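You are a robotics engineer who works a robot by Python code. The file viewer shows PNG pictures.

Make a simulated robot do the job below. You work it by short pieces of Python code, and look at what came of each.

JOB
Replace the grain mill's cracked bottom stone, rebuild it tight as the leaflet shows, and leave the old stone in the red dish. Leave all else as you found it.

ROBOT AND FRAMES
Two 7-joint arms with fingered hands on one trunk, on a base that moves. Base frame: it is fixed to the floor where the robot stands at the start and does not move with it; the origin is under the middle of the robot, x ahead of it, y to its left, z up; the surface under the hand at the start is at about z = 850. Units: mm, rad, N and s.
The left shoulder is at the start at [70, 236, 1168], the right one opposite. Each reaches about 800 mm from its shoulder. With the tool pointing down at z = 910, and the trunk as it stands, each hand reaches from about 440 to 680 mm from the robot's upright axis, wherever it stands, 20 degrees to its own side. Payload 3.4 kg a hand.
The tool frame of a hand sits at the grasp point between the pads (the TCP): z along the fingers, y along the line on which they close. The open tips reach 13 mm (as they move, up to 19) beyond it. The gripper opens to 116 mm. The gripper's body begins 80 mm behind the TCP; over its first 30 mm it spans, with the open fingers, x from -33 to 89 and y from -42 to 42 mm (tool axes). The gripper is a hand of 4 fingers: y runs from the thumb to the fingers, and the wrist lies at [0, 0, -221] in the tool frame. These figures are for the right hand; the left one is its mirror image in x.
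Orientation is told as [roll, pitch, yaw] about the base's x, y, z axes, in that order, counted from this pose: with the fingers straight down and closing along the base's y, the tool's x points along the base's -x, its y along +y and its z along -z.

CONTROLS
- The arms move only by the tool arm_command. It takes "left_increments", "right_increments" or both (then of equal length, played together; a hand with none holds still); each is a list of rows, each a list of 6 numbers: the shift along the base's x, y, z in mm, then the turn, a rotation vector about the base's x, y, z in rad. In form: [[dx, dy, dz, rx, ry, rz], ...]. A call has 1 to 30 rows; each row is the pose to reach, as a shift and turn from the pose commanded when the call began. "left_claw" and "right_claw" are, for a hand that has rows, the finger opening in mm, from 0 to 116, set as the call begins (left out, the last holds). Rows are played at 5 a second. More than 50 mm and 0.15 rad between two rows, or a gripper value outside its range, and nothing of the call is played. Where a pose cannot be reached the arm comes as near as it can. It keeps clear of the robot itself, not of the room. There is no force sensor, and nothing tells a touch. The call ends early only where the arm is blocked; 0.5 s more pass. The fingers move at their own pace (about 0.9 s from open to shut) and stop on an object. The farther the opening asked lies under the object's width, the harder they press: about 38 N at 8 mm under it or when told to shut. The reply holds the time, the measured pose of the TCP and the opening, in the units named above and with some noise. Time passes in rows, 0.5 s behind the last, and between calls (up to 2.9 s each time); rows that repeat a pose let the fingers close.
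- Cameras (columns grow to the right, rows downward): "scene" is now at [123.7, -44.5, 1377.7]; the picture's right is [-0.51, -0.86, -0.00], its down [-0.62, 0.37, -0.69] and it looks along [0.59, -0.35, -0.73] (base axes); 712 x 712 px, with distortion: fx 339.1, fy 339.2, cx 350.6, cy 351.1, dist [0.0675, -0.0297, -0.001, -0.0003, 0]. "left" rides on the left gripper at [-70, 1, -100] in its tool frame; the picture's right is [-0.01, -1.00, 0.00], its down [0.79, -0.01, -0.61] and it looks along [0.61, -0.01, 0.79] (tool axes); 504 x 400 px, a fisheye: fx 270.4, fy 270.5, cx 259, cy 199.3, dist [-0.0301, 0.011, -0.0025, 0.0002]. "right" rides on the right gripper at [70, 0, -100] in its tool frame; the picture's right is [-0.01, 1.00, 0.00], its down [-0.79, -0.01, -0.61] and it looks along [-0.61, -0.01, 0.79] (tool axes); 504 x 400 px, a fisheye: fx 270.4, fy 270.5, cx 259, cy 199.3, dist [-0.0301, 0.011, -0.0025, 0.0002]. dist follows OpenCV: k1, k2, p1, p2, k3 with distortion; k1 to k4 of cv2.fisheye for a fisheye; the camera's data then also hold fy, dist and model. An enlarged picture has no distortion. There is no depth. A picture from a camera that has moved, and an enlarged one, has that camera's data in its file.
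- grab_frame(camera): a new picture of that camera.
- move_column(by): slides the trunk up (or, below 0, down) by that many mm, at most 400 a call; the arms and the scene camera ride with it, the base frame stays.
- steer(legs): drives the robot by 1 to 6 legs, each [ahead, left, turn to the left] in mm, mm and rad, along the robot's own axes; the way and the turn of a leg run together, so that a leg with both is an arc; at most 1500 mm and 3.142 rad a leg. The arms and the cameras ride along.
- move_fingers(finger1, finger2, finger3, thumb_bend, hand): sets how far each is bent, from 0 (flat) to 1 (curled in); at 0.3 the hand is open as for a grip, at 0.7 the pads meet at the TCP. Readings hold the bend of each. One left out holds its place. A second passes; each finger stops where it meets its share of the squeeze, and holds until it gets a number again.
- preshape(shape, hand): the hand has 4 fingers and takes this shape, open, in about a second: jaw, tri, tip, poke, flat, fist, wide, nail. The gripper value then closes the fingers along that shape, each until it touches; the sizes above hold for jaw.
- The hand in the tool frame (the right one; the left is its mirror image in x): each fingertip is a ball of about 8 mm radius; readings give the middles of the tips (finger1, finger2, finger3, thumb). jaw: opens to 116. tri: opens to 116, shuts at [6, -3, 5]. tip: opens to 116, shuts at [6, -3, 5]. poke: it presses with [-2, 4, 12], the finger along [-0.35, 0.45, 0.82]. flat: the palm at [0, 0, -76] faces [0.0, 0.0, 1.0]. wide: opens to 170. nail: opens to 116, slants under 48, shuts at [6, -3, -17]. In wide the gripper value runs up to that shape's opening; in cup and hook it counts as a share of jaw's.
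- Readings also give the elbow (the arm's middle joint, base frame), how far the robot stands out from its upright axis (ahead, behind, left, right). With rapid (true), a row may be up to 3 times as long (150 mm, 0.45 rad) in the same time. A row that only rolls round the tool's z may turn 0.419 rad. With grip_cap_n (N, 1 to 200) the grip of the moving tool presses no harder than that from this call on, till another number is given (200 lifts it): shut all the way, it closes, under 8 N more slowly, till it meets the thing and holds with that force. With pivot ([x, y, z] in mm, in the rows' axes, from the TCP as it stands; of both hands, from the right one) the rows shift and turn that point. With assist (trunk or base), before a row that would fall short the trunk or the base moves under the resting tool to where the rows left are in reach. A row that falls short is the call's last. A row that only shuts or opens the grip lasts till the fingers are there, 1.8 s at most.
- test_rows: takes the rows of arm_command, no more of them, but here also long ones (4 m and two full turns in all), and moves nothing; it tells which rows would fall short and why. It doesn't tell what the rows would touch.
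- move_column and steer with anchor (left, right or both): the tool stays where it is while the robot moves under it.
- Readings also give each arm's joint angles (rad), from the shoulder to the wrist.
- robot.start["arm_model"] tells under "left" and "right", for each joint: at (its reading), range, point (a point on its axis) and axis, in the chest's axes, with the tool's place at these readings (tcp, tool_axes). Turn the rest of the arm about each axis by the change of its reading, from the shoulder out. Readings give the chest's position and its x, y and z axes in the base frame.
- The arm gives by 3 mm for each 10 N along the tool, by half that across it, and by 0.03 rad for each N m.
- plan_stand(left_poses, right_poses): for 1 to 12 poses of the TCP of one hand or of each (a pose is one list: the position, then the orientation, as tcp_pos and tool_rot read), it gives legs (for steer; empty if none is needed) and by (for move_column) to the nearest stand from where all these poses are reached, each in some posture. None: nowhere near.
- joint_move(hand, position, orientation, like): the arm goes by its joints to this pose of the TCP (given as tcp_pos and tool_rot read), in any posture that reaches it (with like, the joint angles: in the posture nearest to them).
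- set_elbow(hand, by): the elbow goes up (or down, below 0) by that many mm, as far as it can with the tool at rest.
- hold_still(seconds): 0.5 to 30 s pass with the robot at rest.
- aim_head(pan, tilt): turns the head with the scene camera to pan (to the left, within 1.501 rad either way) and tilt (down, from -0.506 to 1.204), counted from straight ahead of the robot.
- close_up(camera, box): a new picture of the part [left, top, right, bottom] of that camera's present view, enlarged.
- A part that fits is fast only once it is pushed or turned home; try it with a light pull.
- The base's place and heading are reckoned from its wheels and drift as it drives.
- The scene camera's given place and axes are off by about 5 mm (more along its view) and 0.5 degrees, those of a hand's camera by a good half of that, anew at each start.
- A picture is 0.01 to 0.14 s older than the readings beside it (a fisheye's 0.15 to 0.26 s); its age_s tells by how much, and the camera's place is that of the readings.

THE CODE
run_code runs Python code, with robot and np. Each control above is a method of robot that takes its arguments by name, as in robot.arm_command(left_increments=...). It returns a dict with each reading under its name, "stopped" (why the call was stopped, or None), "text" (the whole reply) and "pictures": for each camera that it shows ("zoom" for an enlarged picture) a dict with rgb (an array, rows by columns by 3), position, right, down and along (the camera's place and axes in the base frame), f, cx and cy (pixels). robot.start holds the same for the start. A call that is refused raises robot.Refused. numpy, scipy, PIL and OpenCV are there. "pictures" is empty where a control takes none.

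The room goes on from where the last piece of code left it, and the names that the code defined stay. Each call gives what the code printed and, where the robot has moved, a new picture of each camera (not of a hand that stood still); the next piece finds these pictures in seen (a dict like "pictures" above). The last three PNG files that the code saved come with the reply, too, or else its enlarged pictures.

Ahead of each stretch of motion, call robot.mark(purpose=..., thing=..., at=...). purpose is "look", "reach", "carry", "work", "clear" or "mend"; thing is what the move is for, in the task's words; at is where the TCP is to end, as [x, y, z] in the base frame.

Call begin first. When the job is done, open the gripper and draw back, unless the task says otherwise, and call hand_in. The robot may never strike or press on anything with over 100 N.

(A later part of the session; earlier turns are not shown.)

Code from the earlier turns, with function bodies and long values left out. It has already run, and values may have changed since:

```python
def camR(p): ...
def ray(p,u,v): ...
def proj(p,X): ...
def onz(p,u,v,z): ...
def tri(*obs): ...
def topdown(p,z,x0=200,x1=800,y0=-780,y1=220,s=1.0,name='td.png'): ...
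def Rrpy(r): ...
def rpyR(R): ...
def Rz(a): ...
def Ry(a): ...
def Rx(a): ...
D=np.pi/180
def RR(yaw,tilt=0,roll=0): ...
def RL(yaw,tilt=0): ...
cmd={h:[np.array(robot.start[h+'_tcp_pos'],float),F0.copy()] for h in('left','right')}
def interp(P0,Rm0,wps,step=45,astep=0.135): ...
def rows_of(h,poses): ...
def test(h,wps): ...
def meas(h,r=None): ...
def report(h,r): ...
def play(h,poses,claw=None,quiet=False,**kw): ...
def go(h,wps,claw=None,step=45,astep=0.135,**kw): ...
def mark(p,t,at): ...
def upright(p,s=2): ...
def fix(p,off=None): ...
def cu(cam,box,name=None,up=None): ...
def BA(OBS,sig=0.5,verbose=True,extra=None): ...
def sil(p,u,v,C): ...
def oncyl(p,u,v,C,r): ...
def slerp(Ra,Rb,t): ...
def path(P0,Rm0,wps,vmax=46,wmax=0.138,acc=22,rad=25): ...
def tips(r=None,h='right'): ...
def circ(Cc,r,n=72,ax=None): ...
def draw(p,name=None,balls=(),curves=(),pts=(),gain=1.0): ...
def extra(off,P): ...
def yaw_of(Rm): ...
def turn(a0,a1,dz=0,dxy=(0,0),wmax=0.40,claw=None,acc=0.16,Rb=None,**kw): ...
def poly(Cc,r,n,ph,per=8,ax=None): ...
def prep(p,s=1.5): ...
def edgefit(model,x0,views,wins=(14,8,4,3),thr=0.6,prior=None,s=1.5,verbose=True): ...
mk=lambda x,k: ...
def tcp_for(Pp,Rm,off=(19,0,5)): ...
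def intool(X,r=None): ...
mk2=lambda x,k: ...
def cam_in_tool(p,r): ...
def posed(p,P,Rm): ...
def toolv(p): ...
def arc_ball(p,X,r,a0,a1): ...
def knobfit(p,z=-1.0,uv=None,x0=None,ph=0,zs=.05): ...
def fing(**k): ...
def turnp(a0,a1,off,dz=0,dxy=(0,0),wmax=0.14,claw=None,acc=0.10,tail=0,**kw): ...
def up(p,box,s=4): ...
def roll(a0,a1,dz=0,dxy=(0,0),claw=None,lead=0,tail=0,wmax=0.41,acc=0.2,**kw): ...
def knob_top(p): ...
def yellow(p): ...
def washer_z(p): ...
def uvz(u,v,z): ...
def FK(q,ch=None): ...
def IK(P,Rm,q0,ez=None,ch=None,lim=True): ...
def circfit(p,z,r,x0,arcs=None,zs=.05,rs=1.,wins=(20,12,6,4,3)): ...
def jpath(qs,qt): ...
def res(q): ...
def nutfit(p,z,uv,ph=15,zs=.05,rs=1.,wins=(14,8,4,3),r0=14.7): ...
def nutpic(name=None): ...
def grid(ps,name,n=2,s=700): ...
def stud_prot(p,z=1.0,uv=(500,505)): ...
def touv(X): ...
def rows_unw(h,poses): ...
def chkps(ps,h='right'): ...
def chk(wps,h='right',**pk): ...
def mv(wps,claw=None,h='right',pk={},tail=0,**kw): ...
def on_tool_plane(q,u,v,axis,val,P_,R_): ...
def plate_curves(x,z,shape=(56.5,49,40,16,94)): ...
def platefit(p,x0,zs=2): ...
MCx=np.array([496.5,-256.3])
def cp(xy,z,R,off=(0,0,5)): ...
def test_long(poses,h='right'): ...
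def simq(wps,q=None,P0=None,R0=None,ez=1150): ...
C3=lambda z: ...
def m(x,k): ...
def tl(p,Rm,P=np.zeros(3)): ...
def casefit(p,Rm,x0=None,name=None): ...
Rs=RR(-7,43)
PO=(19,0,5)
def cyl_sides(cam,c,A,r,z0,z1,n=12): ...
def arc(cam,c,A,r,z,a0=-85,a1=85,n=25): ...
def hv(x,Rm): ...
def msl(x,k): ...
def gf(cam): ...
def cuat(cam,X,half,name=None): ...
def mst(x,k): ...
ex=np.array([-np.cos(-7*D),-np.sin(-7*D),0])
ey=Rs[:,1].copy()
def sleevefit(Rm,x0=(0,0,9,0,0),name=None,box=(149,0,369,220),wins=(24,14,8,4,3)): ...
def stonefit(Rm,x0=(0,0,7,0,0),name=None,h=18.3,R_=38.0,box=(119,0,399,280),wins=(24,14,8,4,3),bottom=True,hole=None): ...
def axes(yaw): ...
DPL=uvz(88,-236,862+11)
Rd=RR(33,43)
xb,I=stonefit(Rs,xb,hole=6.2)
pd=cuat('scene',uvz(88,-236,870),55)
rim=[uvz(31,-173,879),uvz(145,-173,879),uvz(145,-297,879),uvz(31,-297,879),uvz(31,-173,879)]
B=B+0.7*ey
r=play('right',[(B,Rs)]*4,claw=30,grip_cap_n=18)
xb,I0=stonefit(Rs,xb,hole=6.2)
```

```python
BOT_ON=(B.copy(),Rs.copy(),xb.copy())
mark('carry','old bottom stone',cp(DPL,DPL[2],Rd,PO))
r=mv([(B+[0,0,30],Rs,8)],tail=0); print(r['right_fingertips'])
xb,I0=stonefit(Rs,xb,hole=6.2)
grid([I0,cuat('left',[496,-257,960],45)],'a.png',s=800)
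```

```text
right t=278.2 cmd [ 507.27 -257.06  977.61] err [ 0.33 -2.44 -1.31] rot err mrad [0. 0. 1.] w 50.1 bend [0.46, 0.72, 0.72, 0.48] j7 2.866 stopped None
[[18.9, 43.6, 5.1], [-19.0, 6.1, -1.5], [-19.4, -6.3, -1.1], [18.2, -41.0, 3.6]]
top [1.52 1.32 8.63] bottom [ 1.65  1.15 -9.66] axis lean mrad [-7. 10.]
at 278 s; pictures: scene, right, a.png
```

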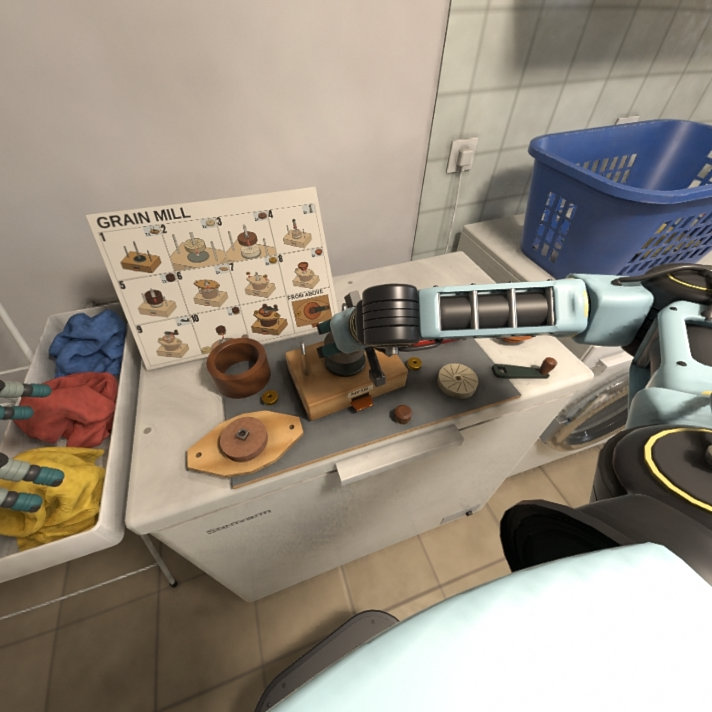

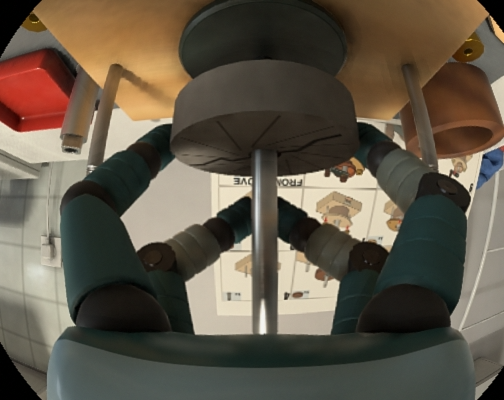

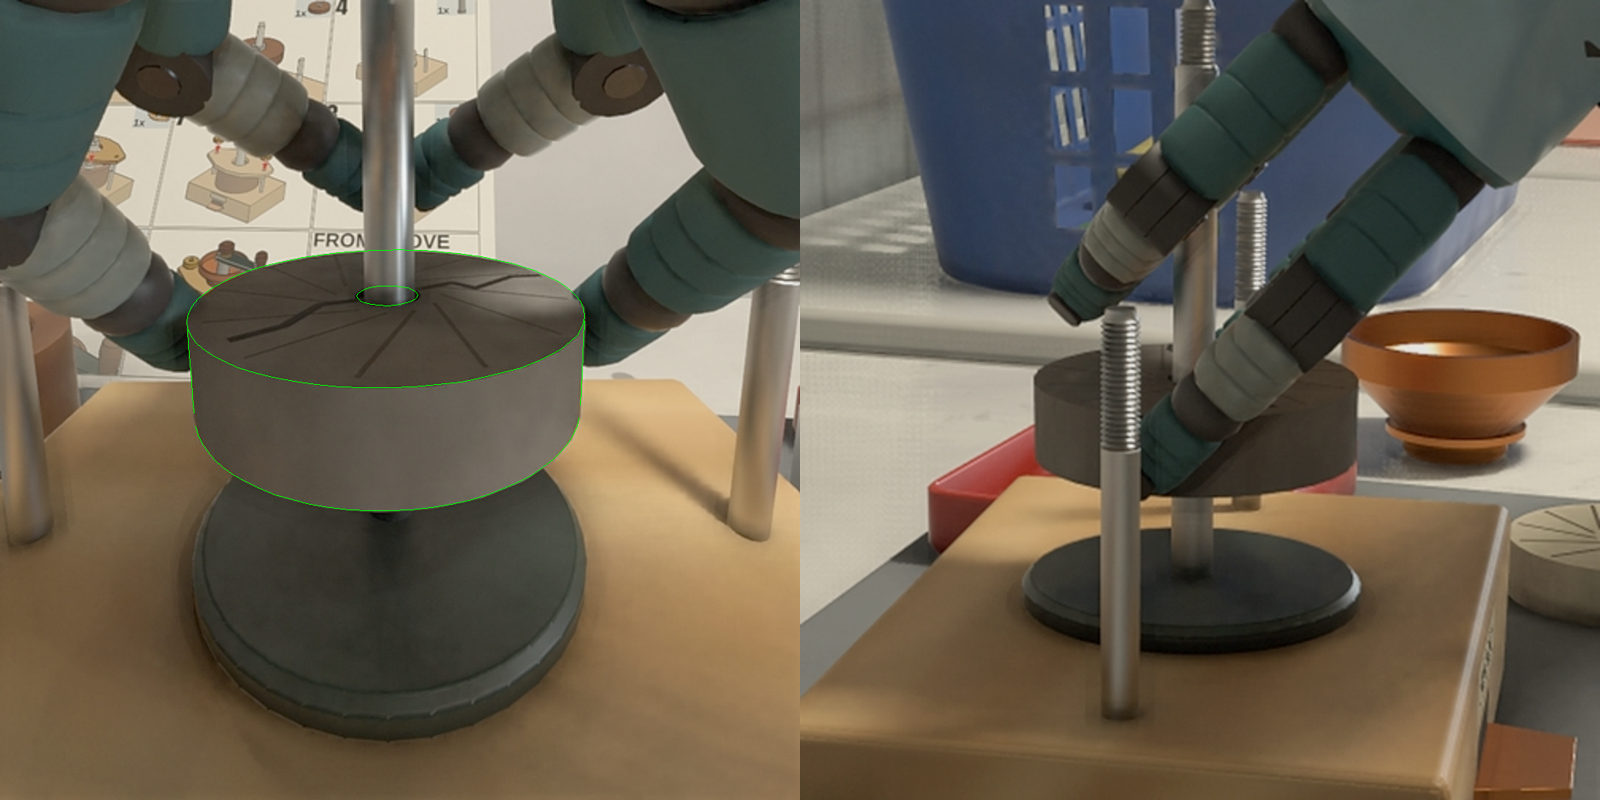

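```python
DPL=uvz(87,-237,862+10); Dd=cp(DPL,DPL[2],Rd,PO)
wps=[(B+[0,0,134],Rs,13,2),(B+[0,0,156],Rs,20,10),(cp((514,-380),1078,RR(16,43),PO),RR(16,43),None,50),(Dd+[0,0,110],Rd,None,50),(Dd+[0,0,45],Rd),(Dd+[0,0,24],Rd,16)]
ps=path(cmd['right'][0],cmd['right'][1],wps,acc=16)
for P,R in ps:
    g=P+R@PO; print(np.round(g),'d axis',round(np.linalg.norm(g[:2]-MCx),1),'d Rpost',round(np.linalg.norm(g[:2]-[486.4,-333.5])))
r=mv(wps,pk=dict(acc=16),tail=1); print(r['right_fingertips'],r['right_elbow'])
xb,I=stonefit(Rd,xb*[0,0,1,0,0],hole=6.2)
pw=cu('right',[59,0,459,400])
grid([I,pw,cuat('scene',DPL,55)],'a.png',s=800)
```

```text
[ 497. -256.  971.] d axis 0.6 d Rpost 78
[ 497. -256.  984.] d axis 0.6 d Rpost 78
[ 497. -256.  997.] d axis 0.6 d Rpost 78
[ 497. -256. 1010.] d axis 0.6 d Rpost 78
[ 497. -256. 1022.] d axis 0.6 d Rpost 78
[ 497. -256. 1035.] d axis 0.6 d Rpost 78
[ 497. -256. 1048.] d axis 0.6 d Rpost 78
[ 497. -256. 1061.] d axis 0.6 d Rpost 78
[ 497. -256. 1078.] d axis 0.6 d Rpost 78
[ 500. -277. 1085.] d axis 20.9 d Rpost 58
[ 505. -316. 1083.] d axis 60.5 d Rpost 25
[ 511. -359. 1077.] d axis 103.7 d Rpost 35
[ 517. -401. 1060.] d axis 146.4 d Rpost 74
[ 522. -438. 1033.] d axis 183.5 d Rpost 110
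[ 527. -474. 1004.] d axis 219.8 d Rpost 146
[ 531. -500.  968.] d axis 246.2 d Rpost 172
[ 531. -503.  930.] d axis 248.8 d Rpost 175
[ 531. -503.  906.] d axis 248.8 d Rpost 175
[ 531. -503.  896.] d axis 248.8 d Rpost 175
right t=283.1 cmd [ 540.12 -496.9   912.61] err [ 0.38  0.4  -0.11] rot err mrad [ 1. -0. -1.] w 49.8 bend [0.46, 0.72, 0.72, 0.48] j7 0.445 stopped None
[[18.9, 43.6, 5.1], [-19.0, 6.1, -1.5], [-19.4, -6.3, -1.1], [18.5, -39.7, 3.9]] [128.6, -502.6, 1167.9]
top [2.88 1.66 8.34] bottom [ 2.84  1.48 -9.95] axis lean mrad [ 2. 10.]
at 283 s; pictures: scene, right, a.png
```

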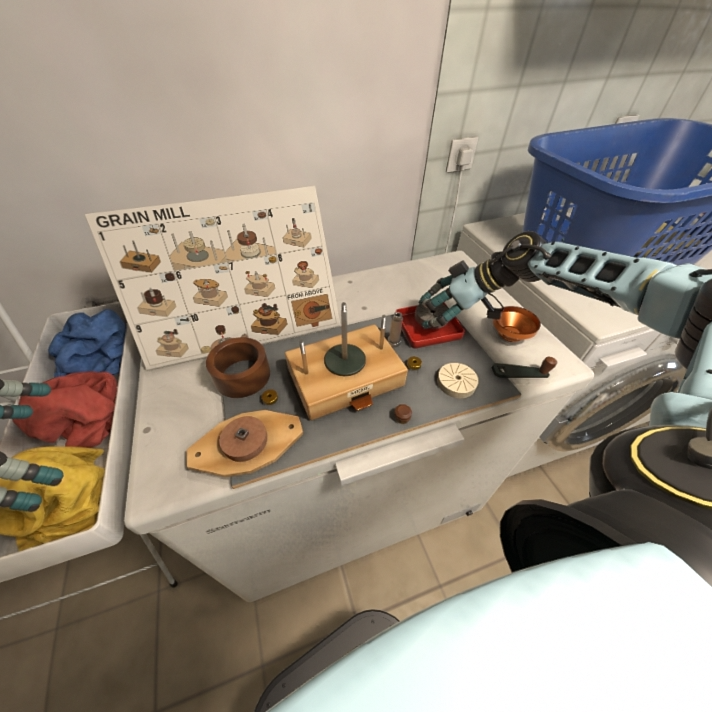

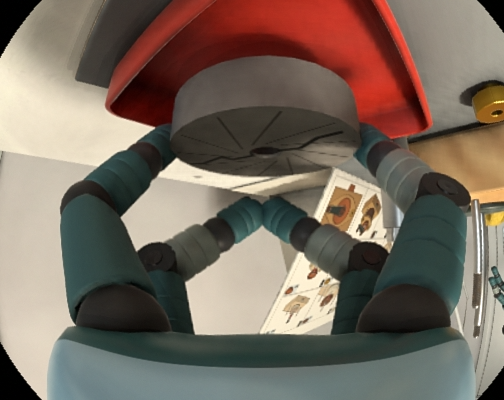

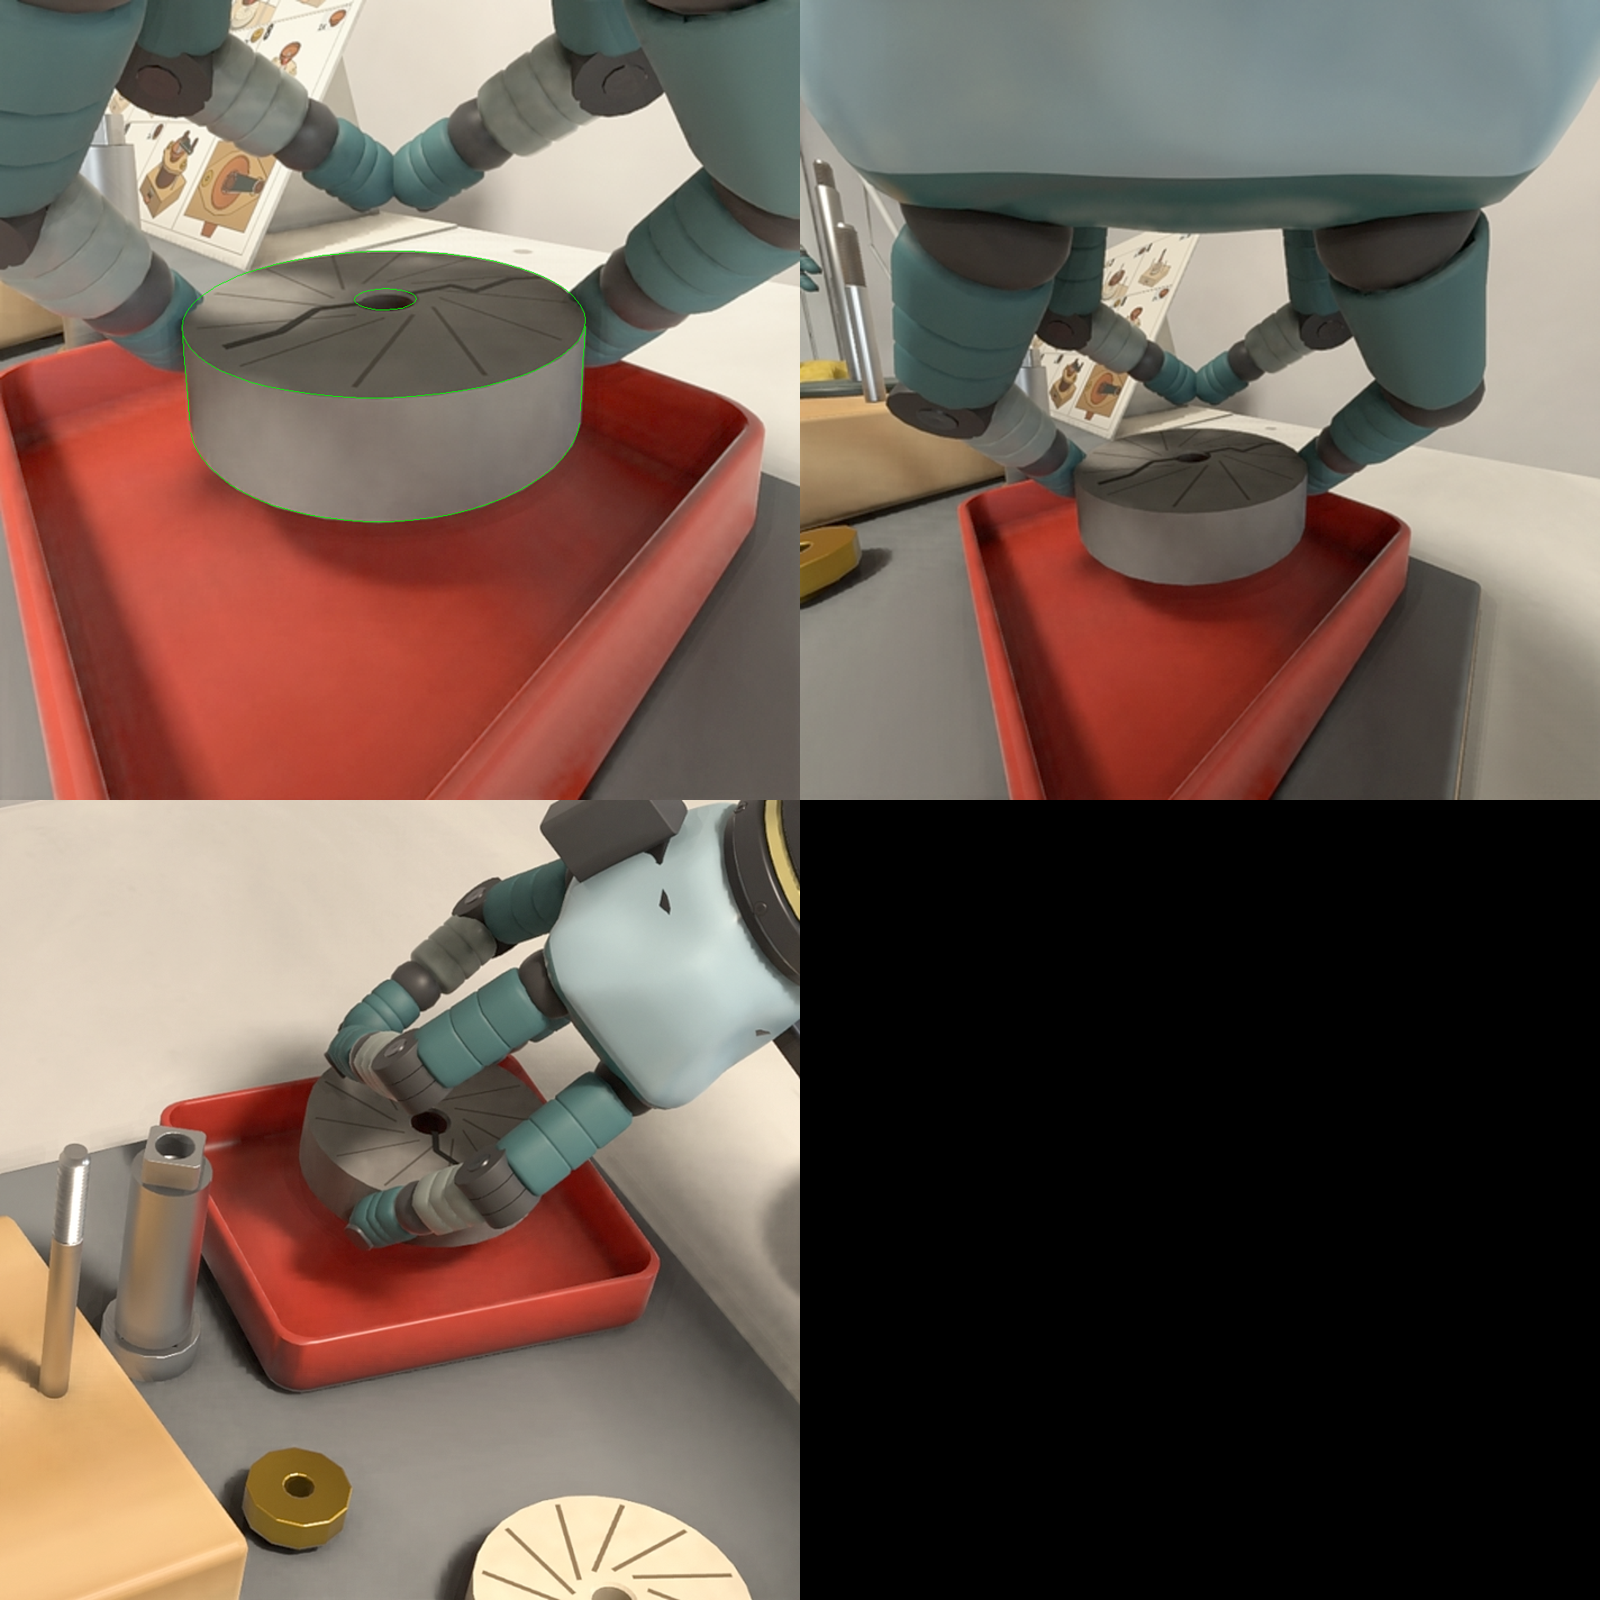

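```python
pd=cuat('scene',DPL,50,'a.png')
def rrect(c,a,hu,hv_,rr,z,n=6):
    pts=[]
    for k,(su,sv) in enumerate([(1,1),(-1,1),(-1,-1),(1,-1)]):
        t=(k*90+np.linspace(0,90,n))*D
        q=np.stack([su*(hu-rr)+rr*np.cos(t),sv*(hv_-rr)+rr*np.sin(t)],1); pts.append(q)
    out=[]
    for k in range(4):
        out.append(pts[k]); out.append(np.linspace(pts[k][-1],pts[(k+1)%4][0],14)[1:-1])
    q=np.concatenate(out); A=np.array([[np.cos(a),-np.sin(a)],[np.sin(a),np.cos(a)]])
    q=q@A.T+c; return np.c_[q,np.full(len(q),z)]
pw=cu('right',[59,0,459,400])
m=lambda x,k:[rrect(x[:2],x[2],x[3],x[4],9,x[5])]
xd=edgefit(m,[DPL[0],DPL[1],-15*D,57,61,880],[pd,pw],prior=[6,6,.1,4,4,3],wins=(20,12,8,4,3)); print(xd, xd[2]/D, touv(xd[:2]) if False else '')
grid([draw(pd,curves=m(xd,0),gain=1.3),draw(pw,curves=m(xd,0)+[rrect(xd[:2],xd[2],xd[3]-4,xd[4]-4,6,863)],gain=1.5)],'a.png',s=1000)
P,Rm=meas('right'); print('stone centre',P+Rm@PO+xb[:3])
```

```text
fit [ 531.3  -500.32   -0.28   56.52   63.    879.36] n [63, 47] inl 0.74
[ 531.3  -500.32   -0.28   56.52   63.    879.36] -15.831356971738154 
stone centre [ 528.38 -502.36  904.22]
at 283 s; pictures: a.png
```

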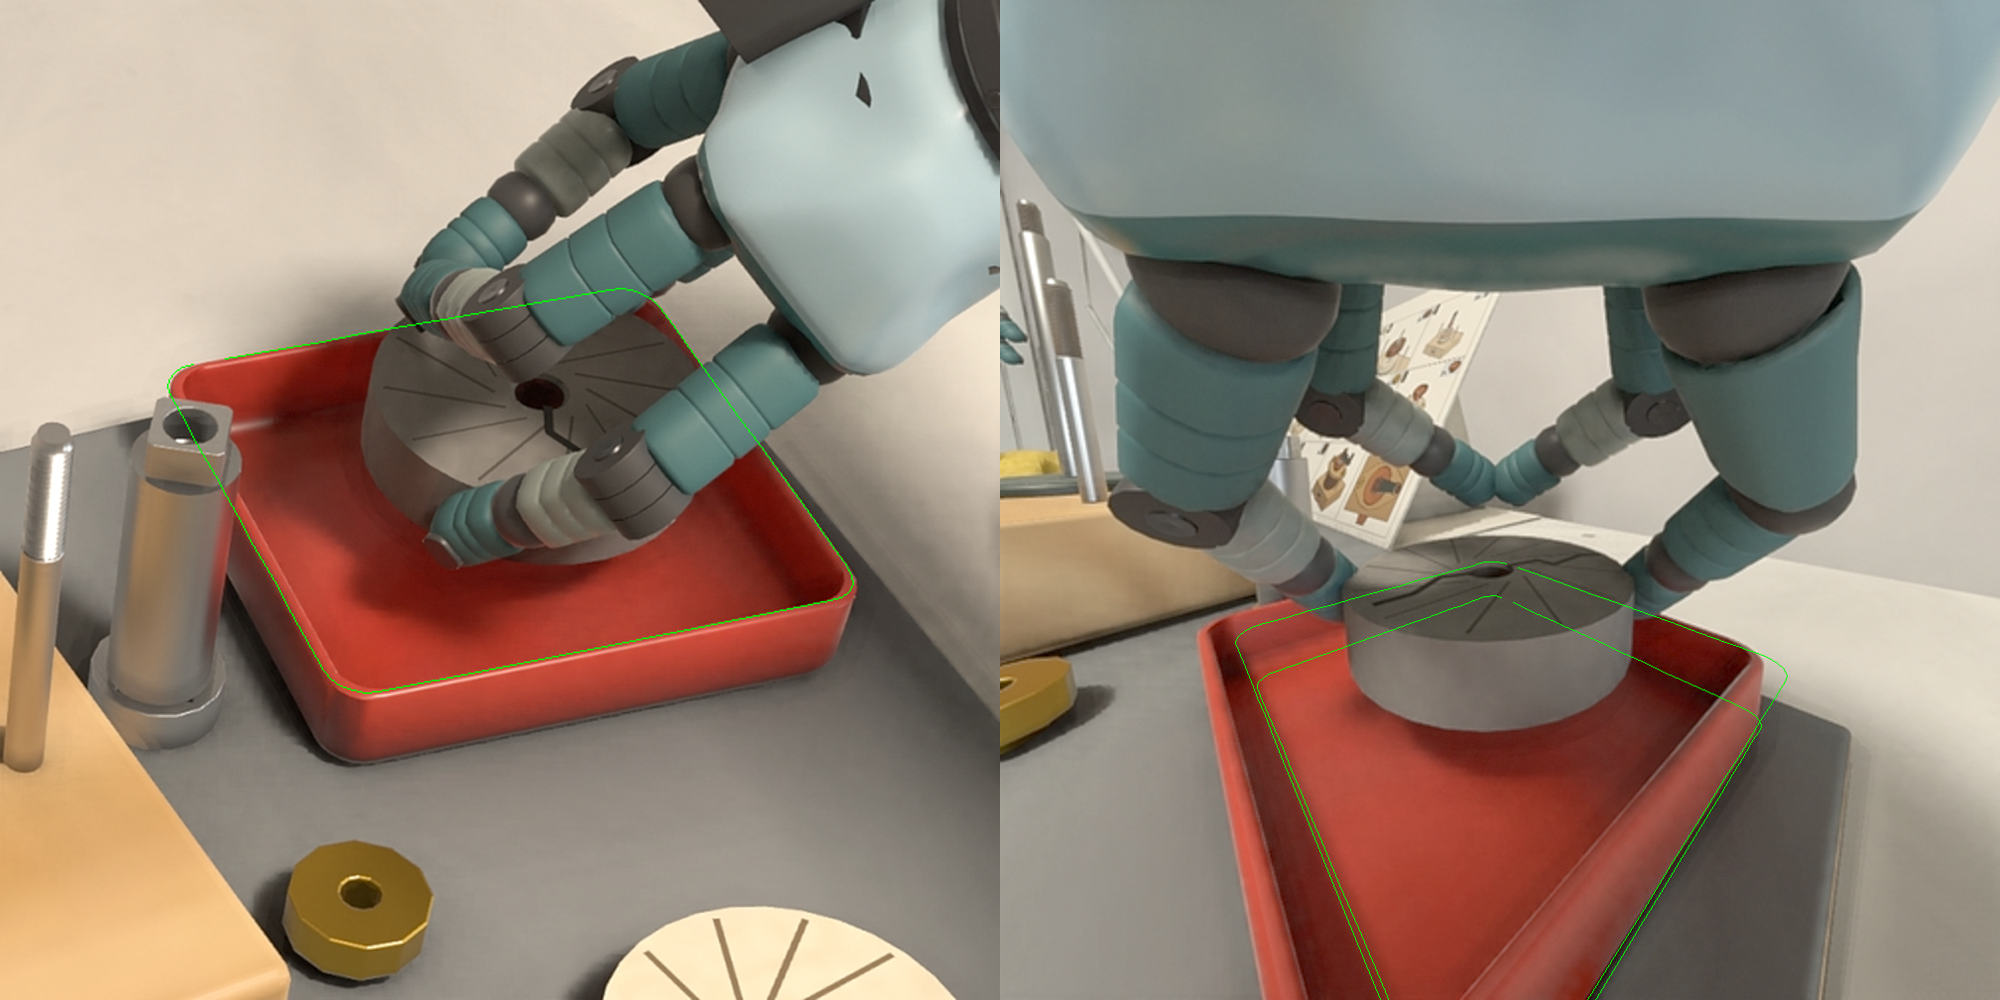

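```python
xd=edgefit(m,[DPL[0]-4,DPL[1]+7,-16*D,56,62,885],[pd,pw],prior=[8,8,.1,4,4,8],wins=(20,12,8,4,3)); print(xd, xd[2]/D)
grid([draw(pd,curves=m(xd,0),gain=1.3),draw(pw,curves=m(xd,0)+[rrect(xd[:2],xd[2],xd[3]-4,xd[4]-4,6,864)],gain=1.5)],'a.png',s=1000)
print(fix(pw)['position'])
```

```text
fit [ 525.38 -493.55   -0.28   55.45   61.79  886.81] n [64, 52] inl 0.7
[ 525.38 -493.55   -0.28   55.45   61.79  886.81] -16.150854170812558
[ 443.06 -559.88  941.91]
at 283 s; pictures: a.png
```

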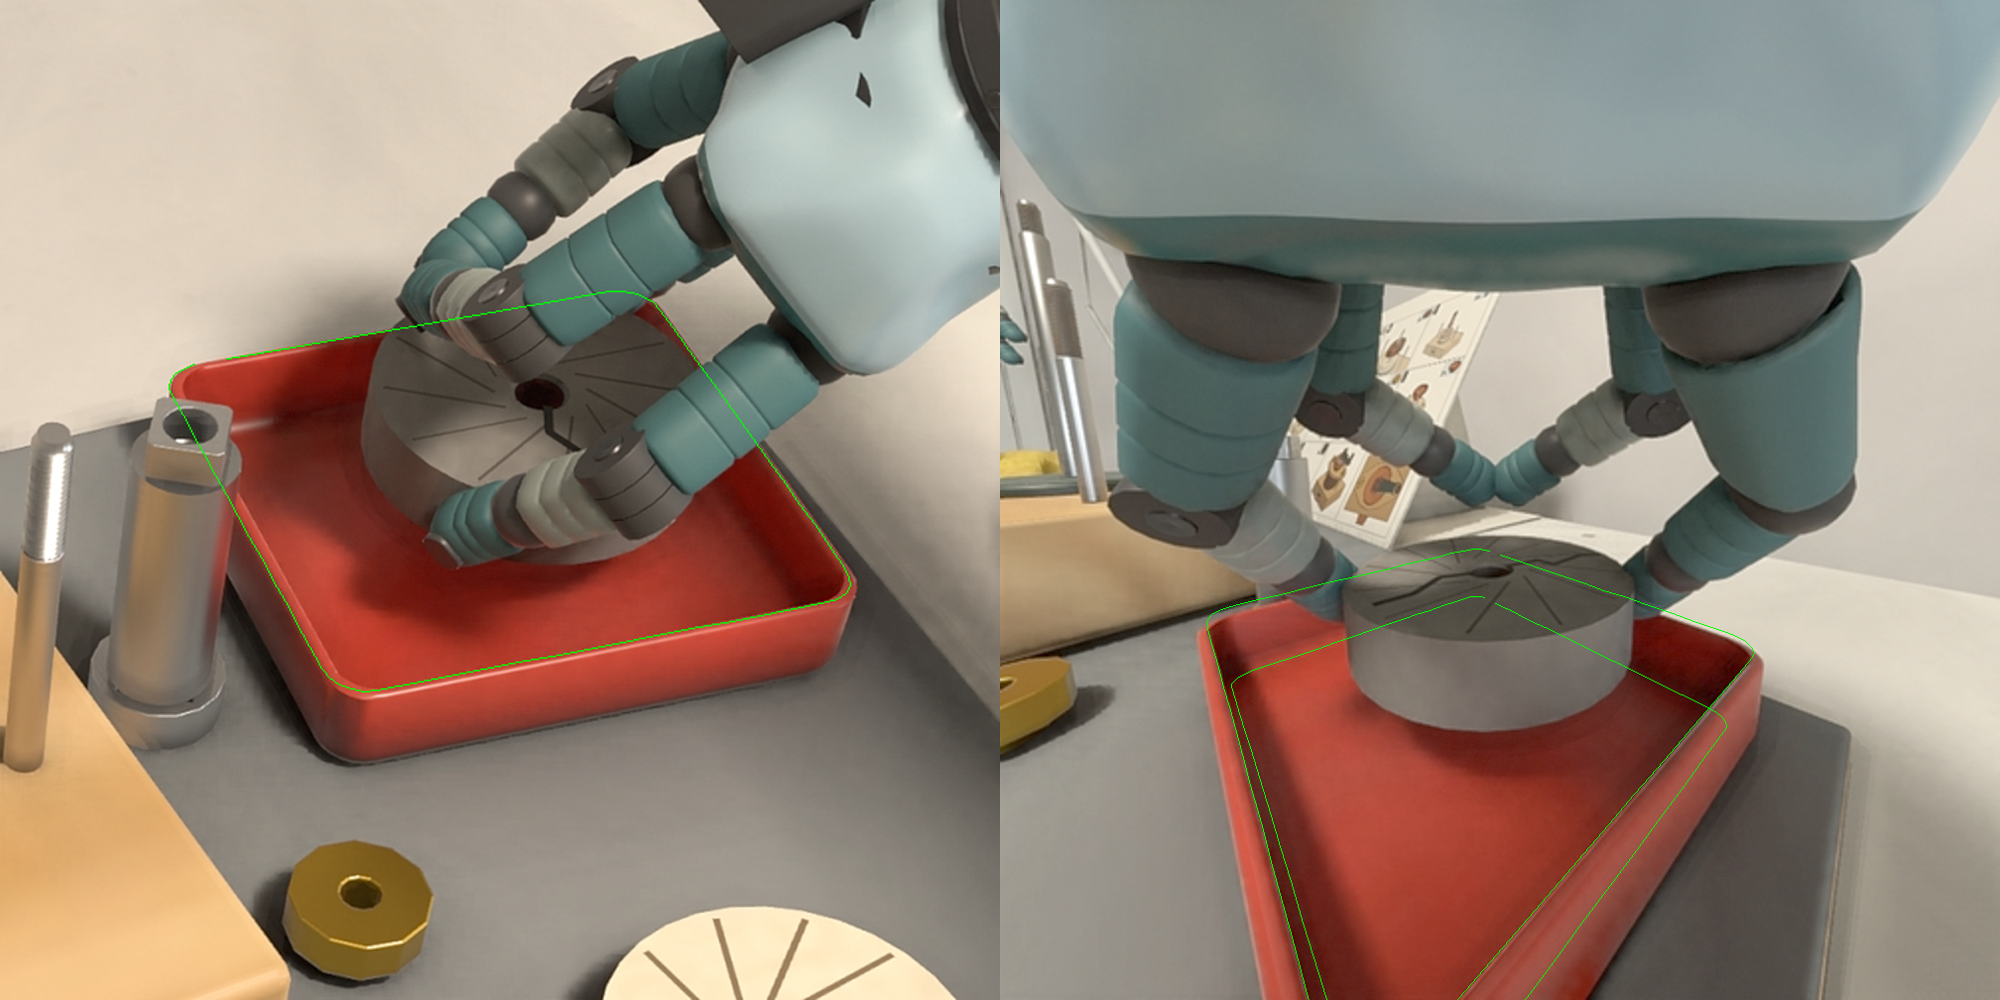

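```python
Rd=RR(24,43); Dd=cp((530.0,-493.8),873.6,Rd,PO)
mark('carry','old bottom stone',Dd)
r=mv([(Dd+[0,0,19],Rd,None,6),(Dd+[0,0,5],Rd,10,2),(Dd,Rd,4)],tail=1); print(r['right_fingertips'])
xb,I=stonefit(Rd,xb,hole=6.2)
pw=cu('right',[59,0,459,400])
grid([I,pw,cuat('scene',DPL,50)],'a.png',s=800)
```

```text
right t=284.5 cmd [ 539.58 -489.54  890.21] err [ 0.12 -0.36  0.59] rot err mrad [3. 4. 4.] w 49.7 bend [0.46, 0.72, 0.72, 0.48] j7 0.674 stopped None
[[18.9, 43.6, 5.1], [-19.0, 6.1, -1.5], [-19.4, -6.3, -1.1], [18.5, -39.7, 3.9]]
top [3.14 1.67 8.41] bottom [ 3.04  1.48 -9.89] axis lean mrad [ 6. 10.]
at 284 s; pictures: scene, right, a.png
```

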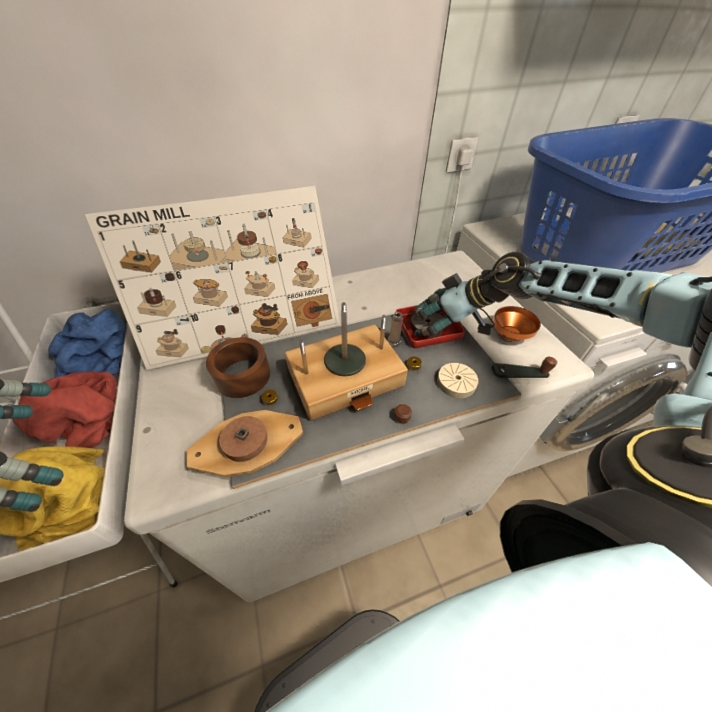

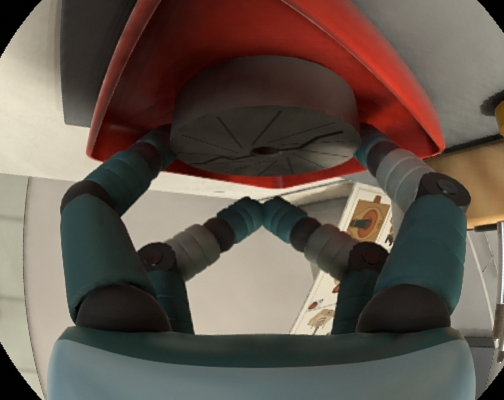

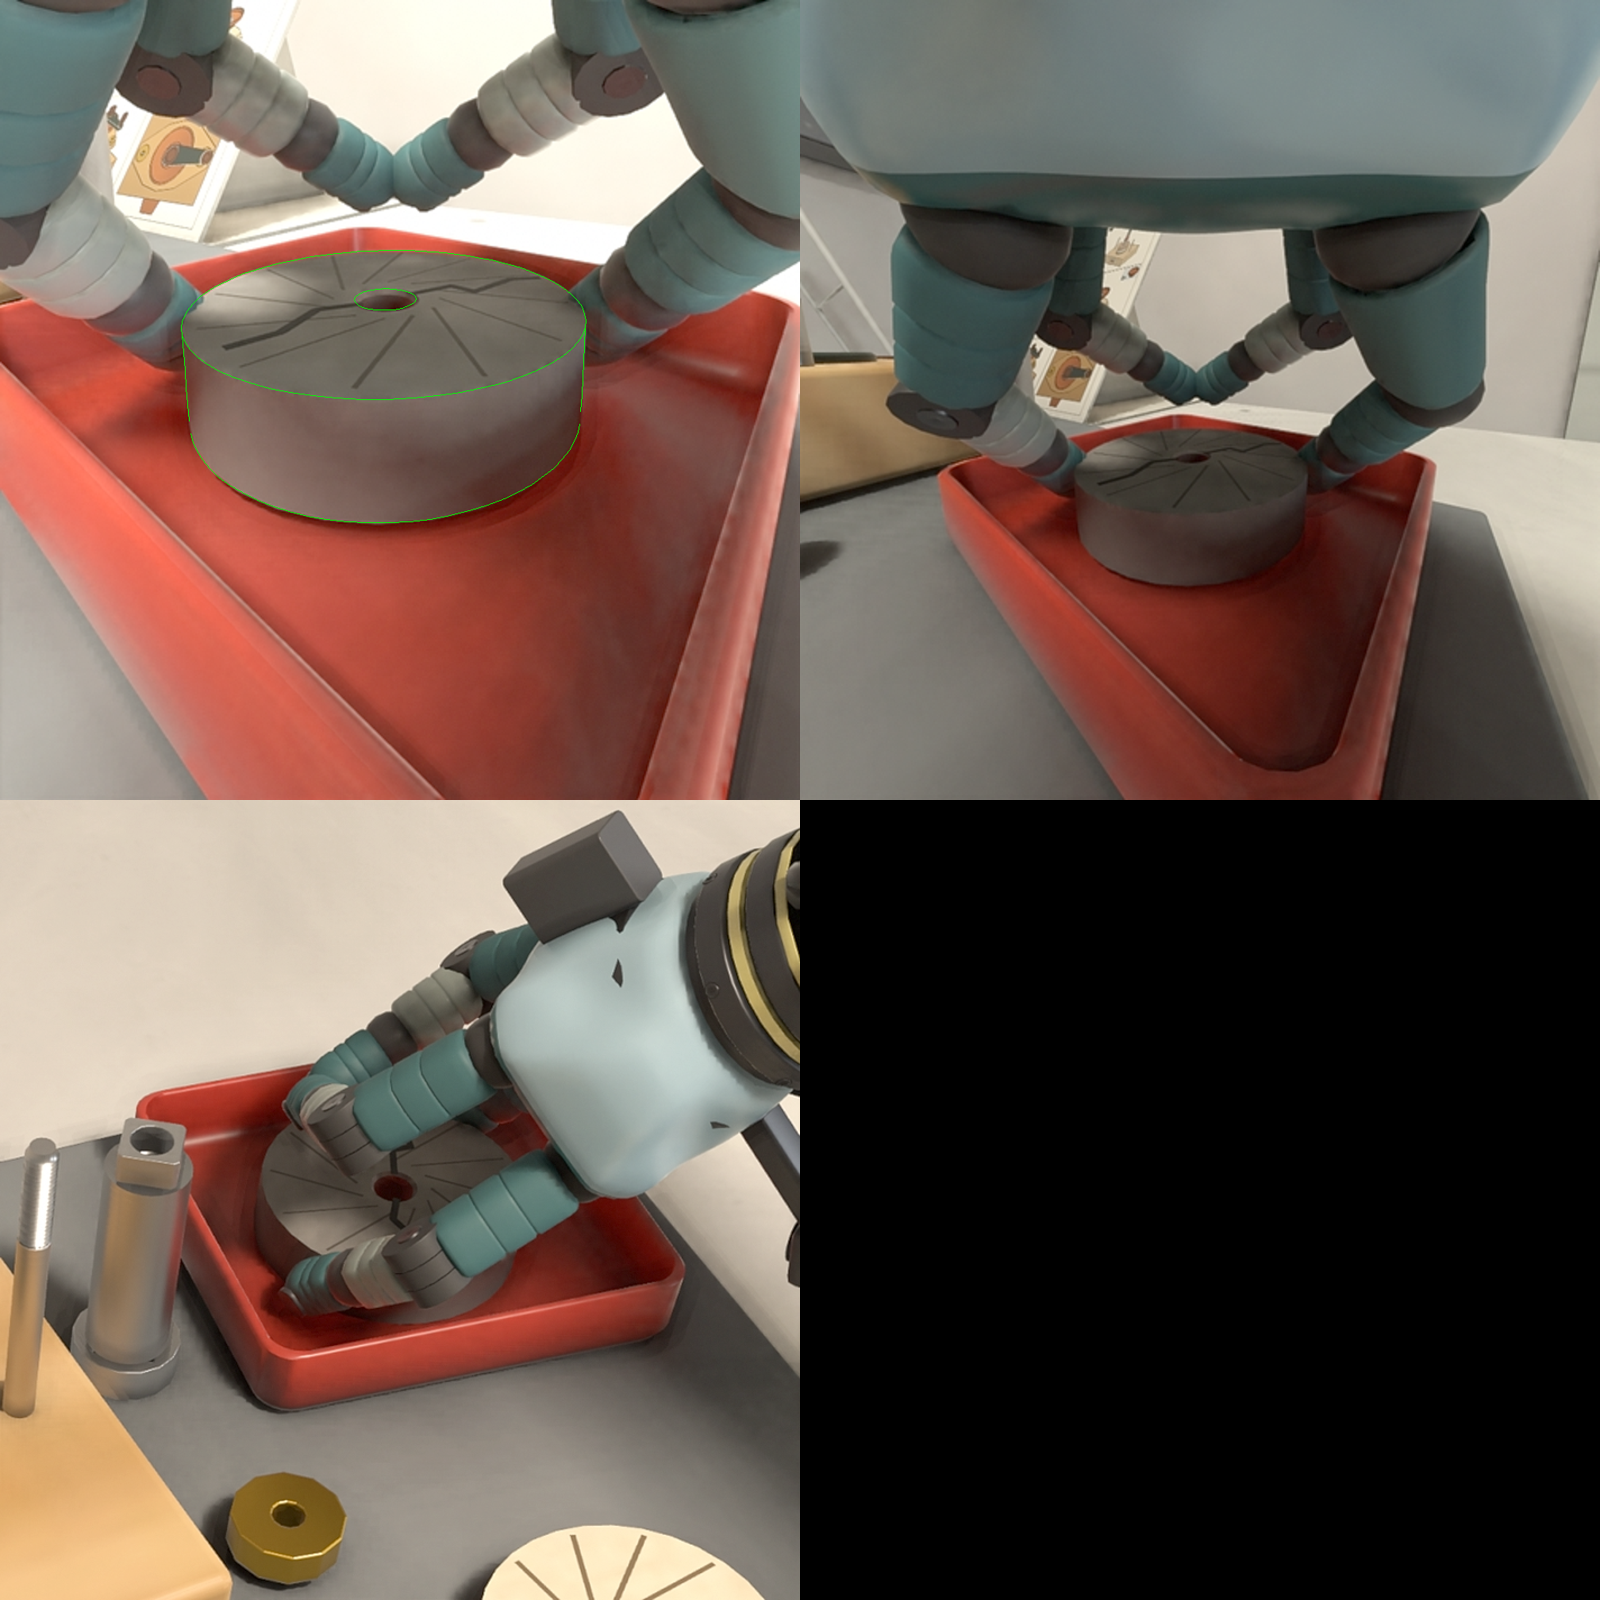

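```python
D1=Dd+[0,0,-1.2]
mark('clear','old bottom stone',Dd+[0,0,45])
ps=[(D1,Rd)]*3+path(D1,Rd,[(Dd+[0,0,45],Rd,22)])
r=play('right',ps+[ps[-1]],claw=85)
pn=cuat('scene',[371,-440.5,875],30); pd=cuat('scene',DPL,50)
def mn(x,k):
    cam=fix(pn)['position']; c=np.array([x[0],x[1],x[2]]); A=np.eye(3)
    return [arc(cam,c,A,38,0,-180,180,73),arc(cam,c,A,38,-18.3,-70,70,31)]
xn=edgefit(mn,[371,-440.5,878],[pn],prior=[6,6,.5],wins=(24,14,8,4,3))
grid([draw(pn,curves=mn(xn,0)),pd,cu('right',[59,0,459,400])],'a.png',s=700)
for y in (-7,10,24,40):
    Rn=RR(y,43); N=cp(xn[:2],870.5,Rn,PO)
    print(y,chk([(cp((490,-487),950,RR(24,43),PO),RR(24,43),None,40),(N+[0,0,70],Rn,None,40),(N,Rn)]).split('\n')[0][:200])
```

```text
right t=286.1 cmd [ 539.58 -489.54  935.21] err [ 0.62 -0.16  0.09] rot err mrad [2. 6. 4.] w 85.0 bend [0.4, 0.41, 0.41, 0.41] j7 0.792 stopped None
fit [ 376.96 -448.2   869.3 ] n [103] inl 0.99
-7 every row is in reach
10 every row is in reach
24 every row is in reach
40 every row is in reach
at 286 s; pictures: scene, right, a.png
```

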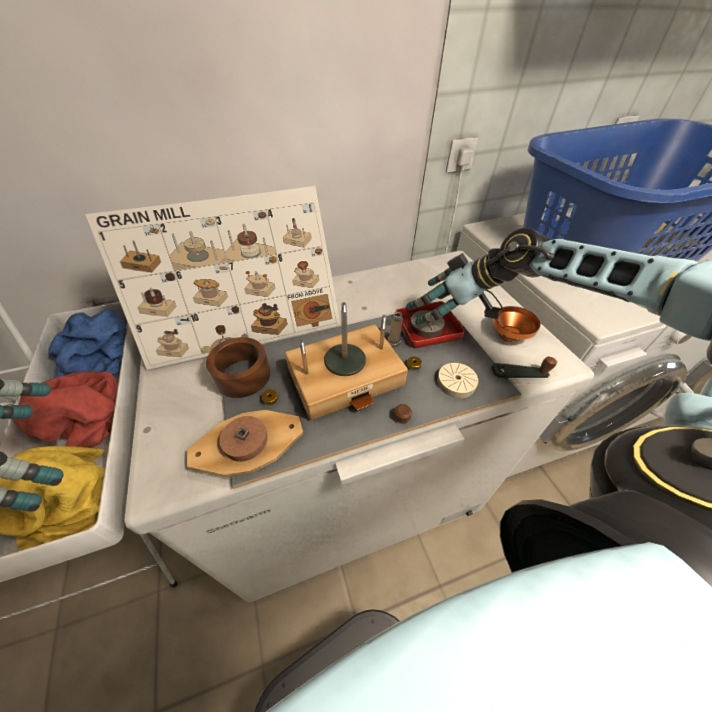

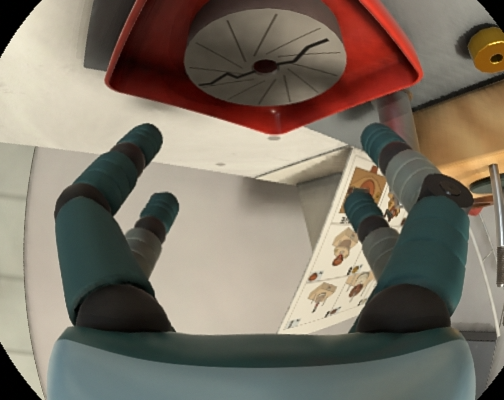

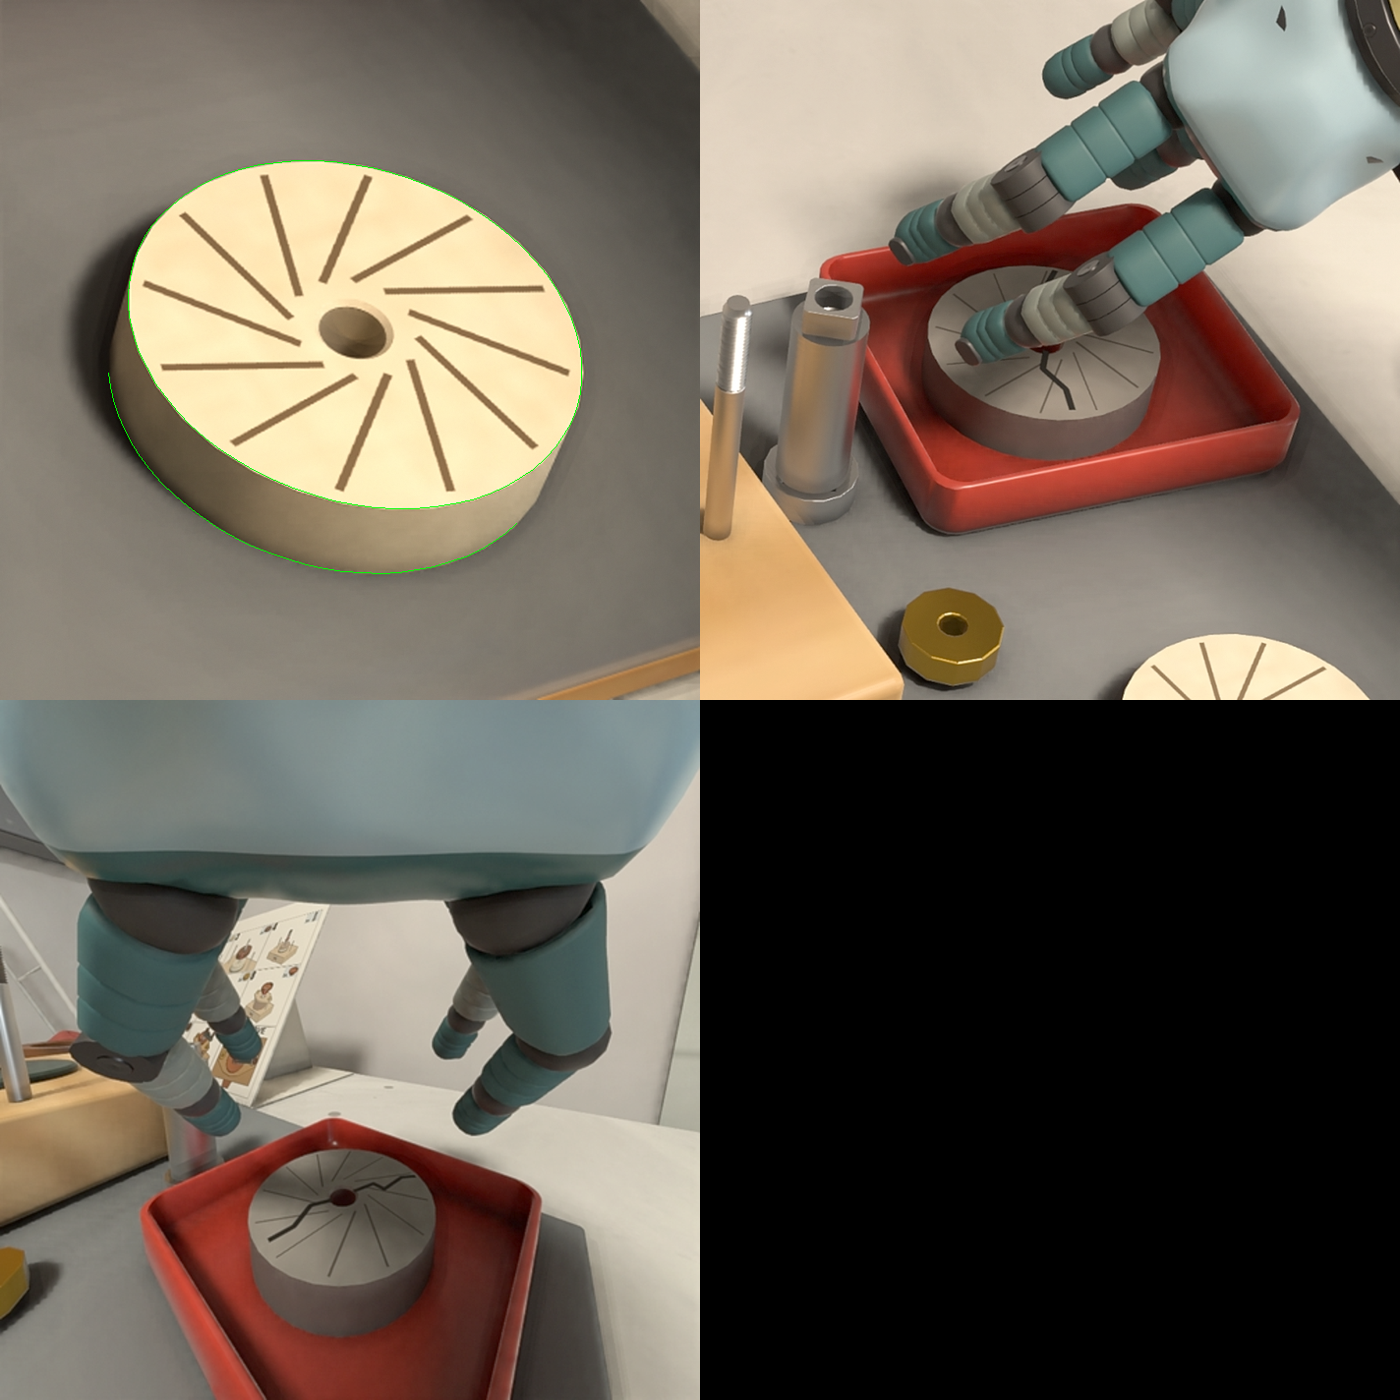

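```python
Rn=RR(15,43); N=cp((372.3,-441.0),871.3,Rn,PO)
mark('reach','new bottom stone',N)
r=mv([(cp((480,-482),948,RR(22,43),PO),RR(22,43),None,40),(N+[0,0,70],Rn,None,35),(N+[0,0,22],Rn,22)],claw=93,tail=1); print(r['right_elbow'])
xn,I=stonefit(Rn,(0,0,-15,0,0),hole=6.2,wins=(40,24,14,8,4,3))
grid([I,cu('right',[59,0,459,400])],'a.png',s=800)
```

```text
right t=288.7 cmd [ 382.43 -438.29  909.91] err [ 0.47  1.09 -1.41] rot err mrad [-1.  2.  6.] w 91.6 bend [0.38, 0.38, 0.38, 0.39] j7 1.267 stopped None
[-15.7, -491.4, 1242.6]
top [  1.67  -0.09 -14.58] bottom [  1.69  -0.17 -32.88] axis lean mrad [-1.  4.]
at 289 s; pictures: scene, right, a.png
```

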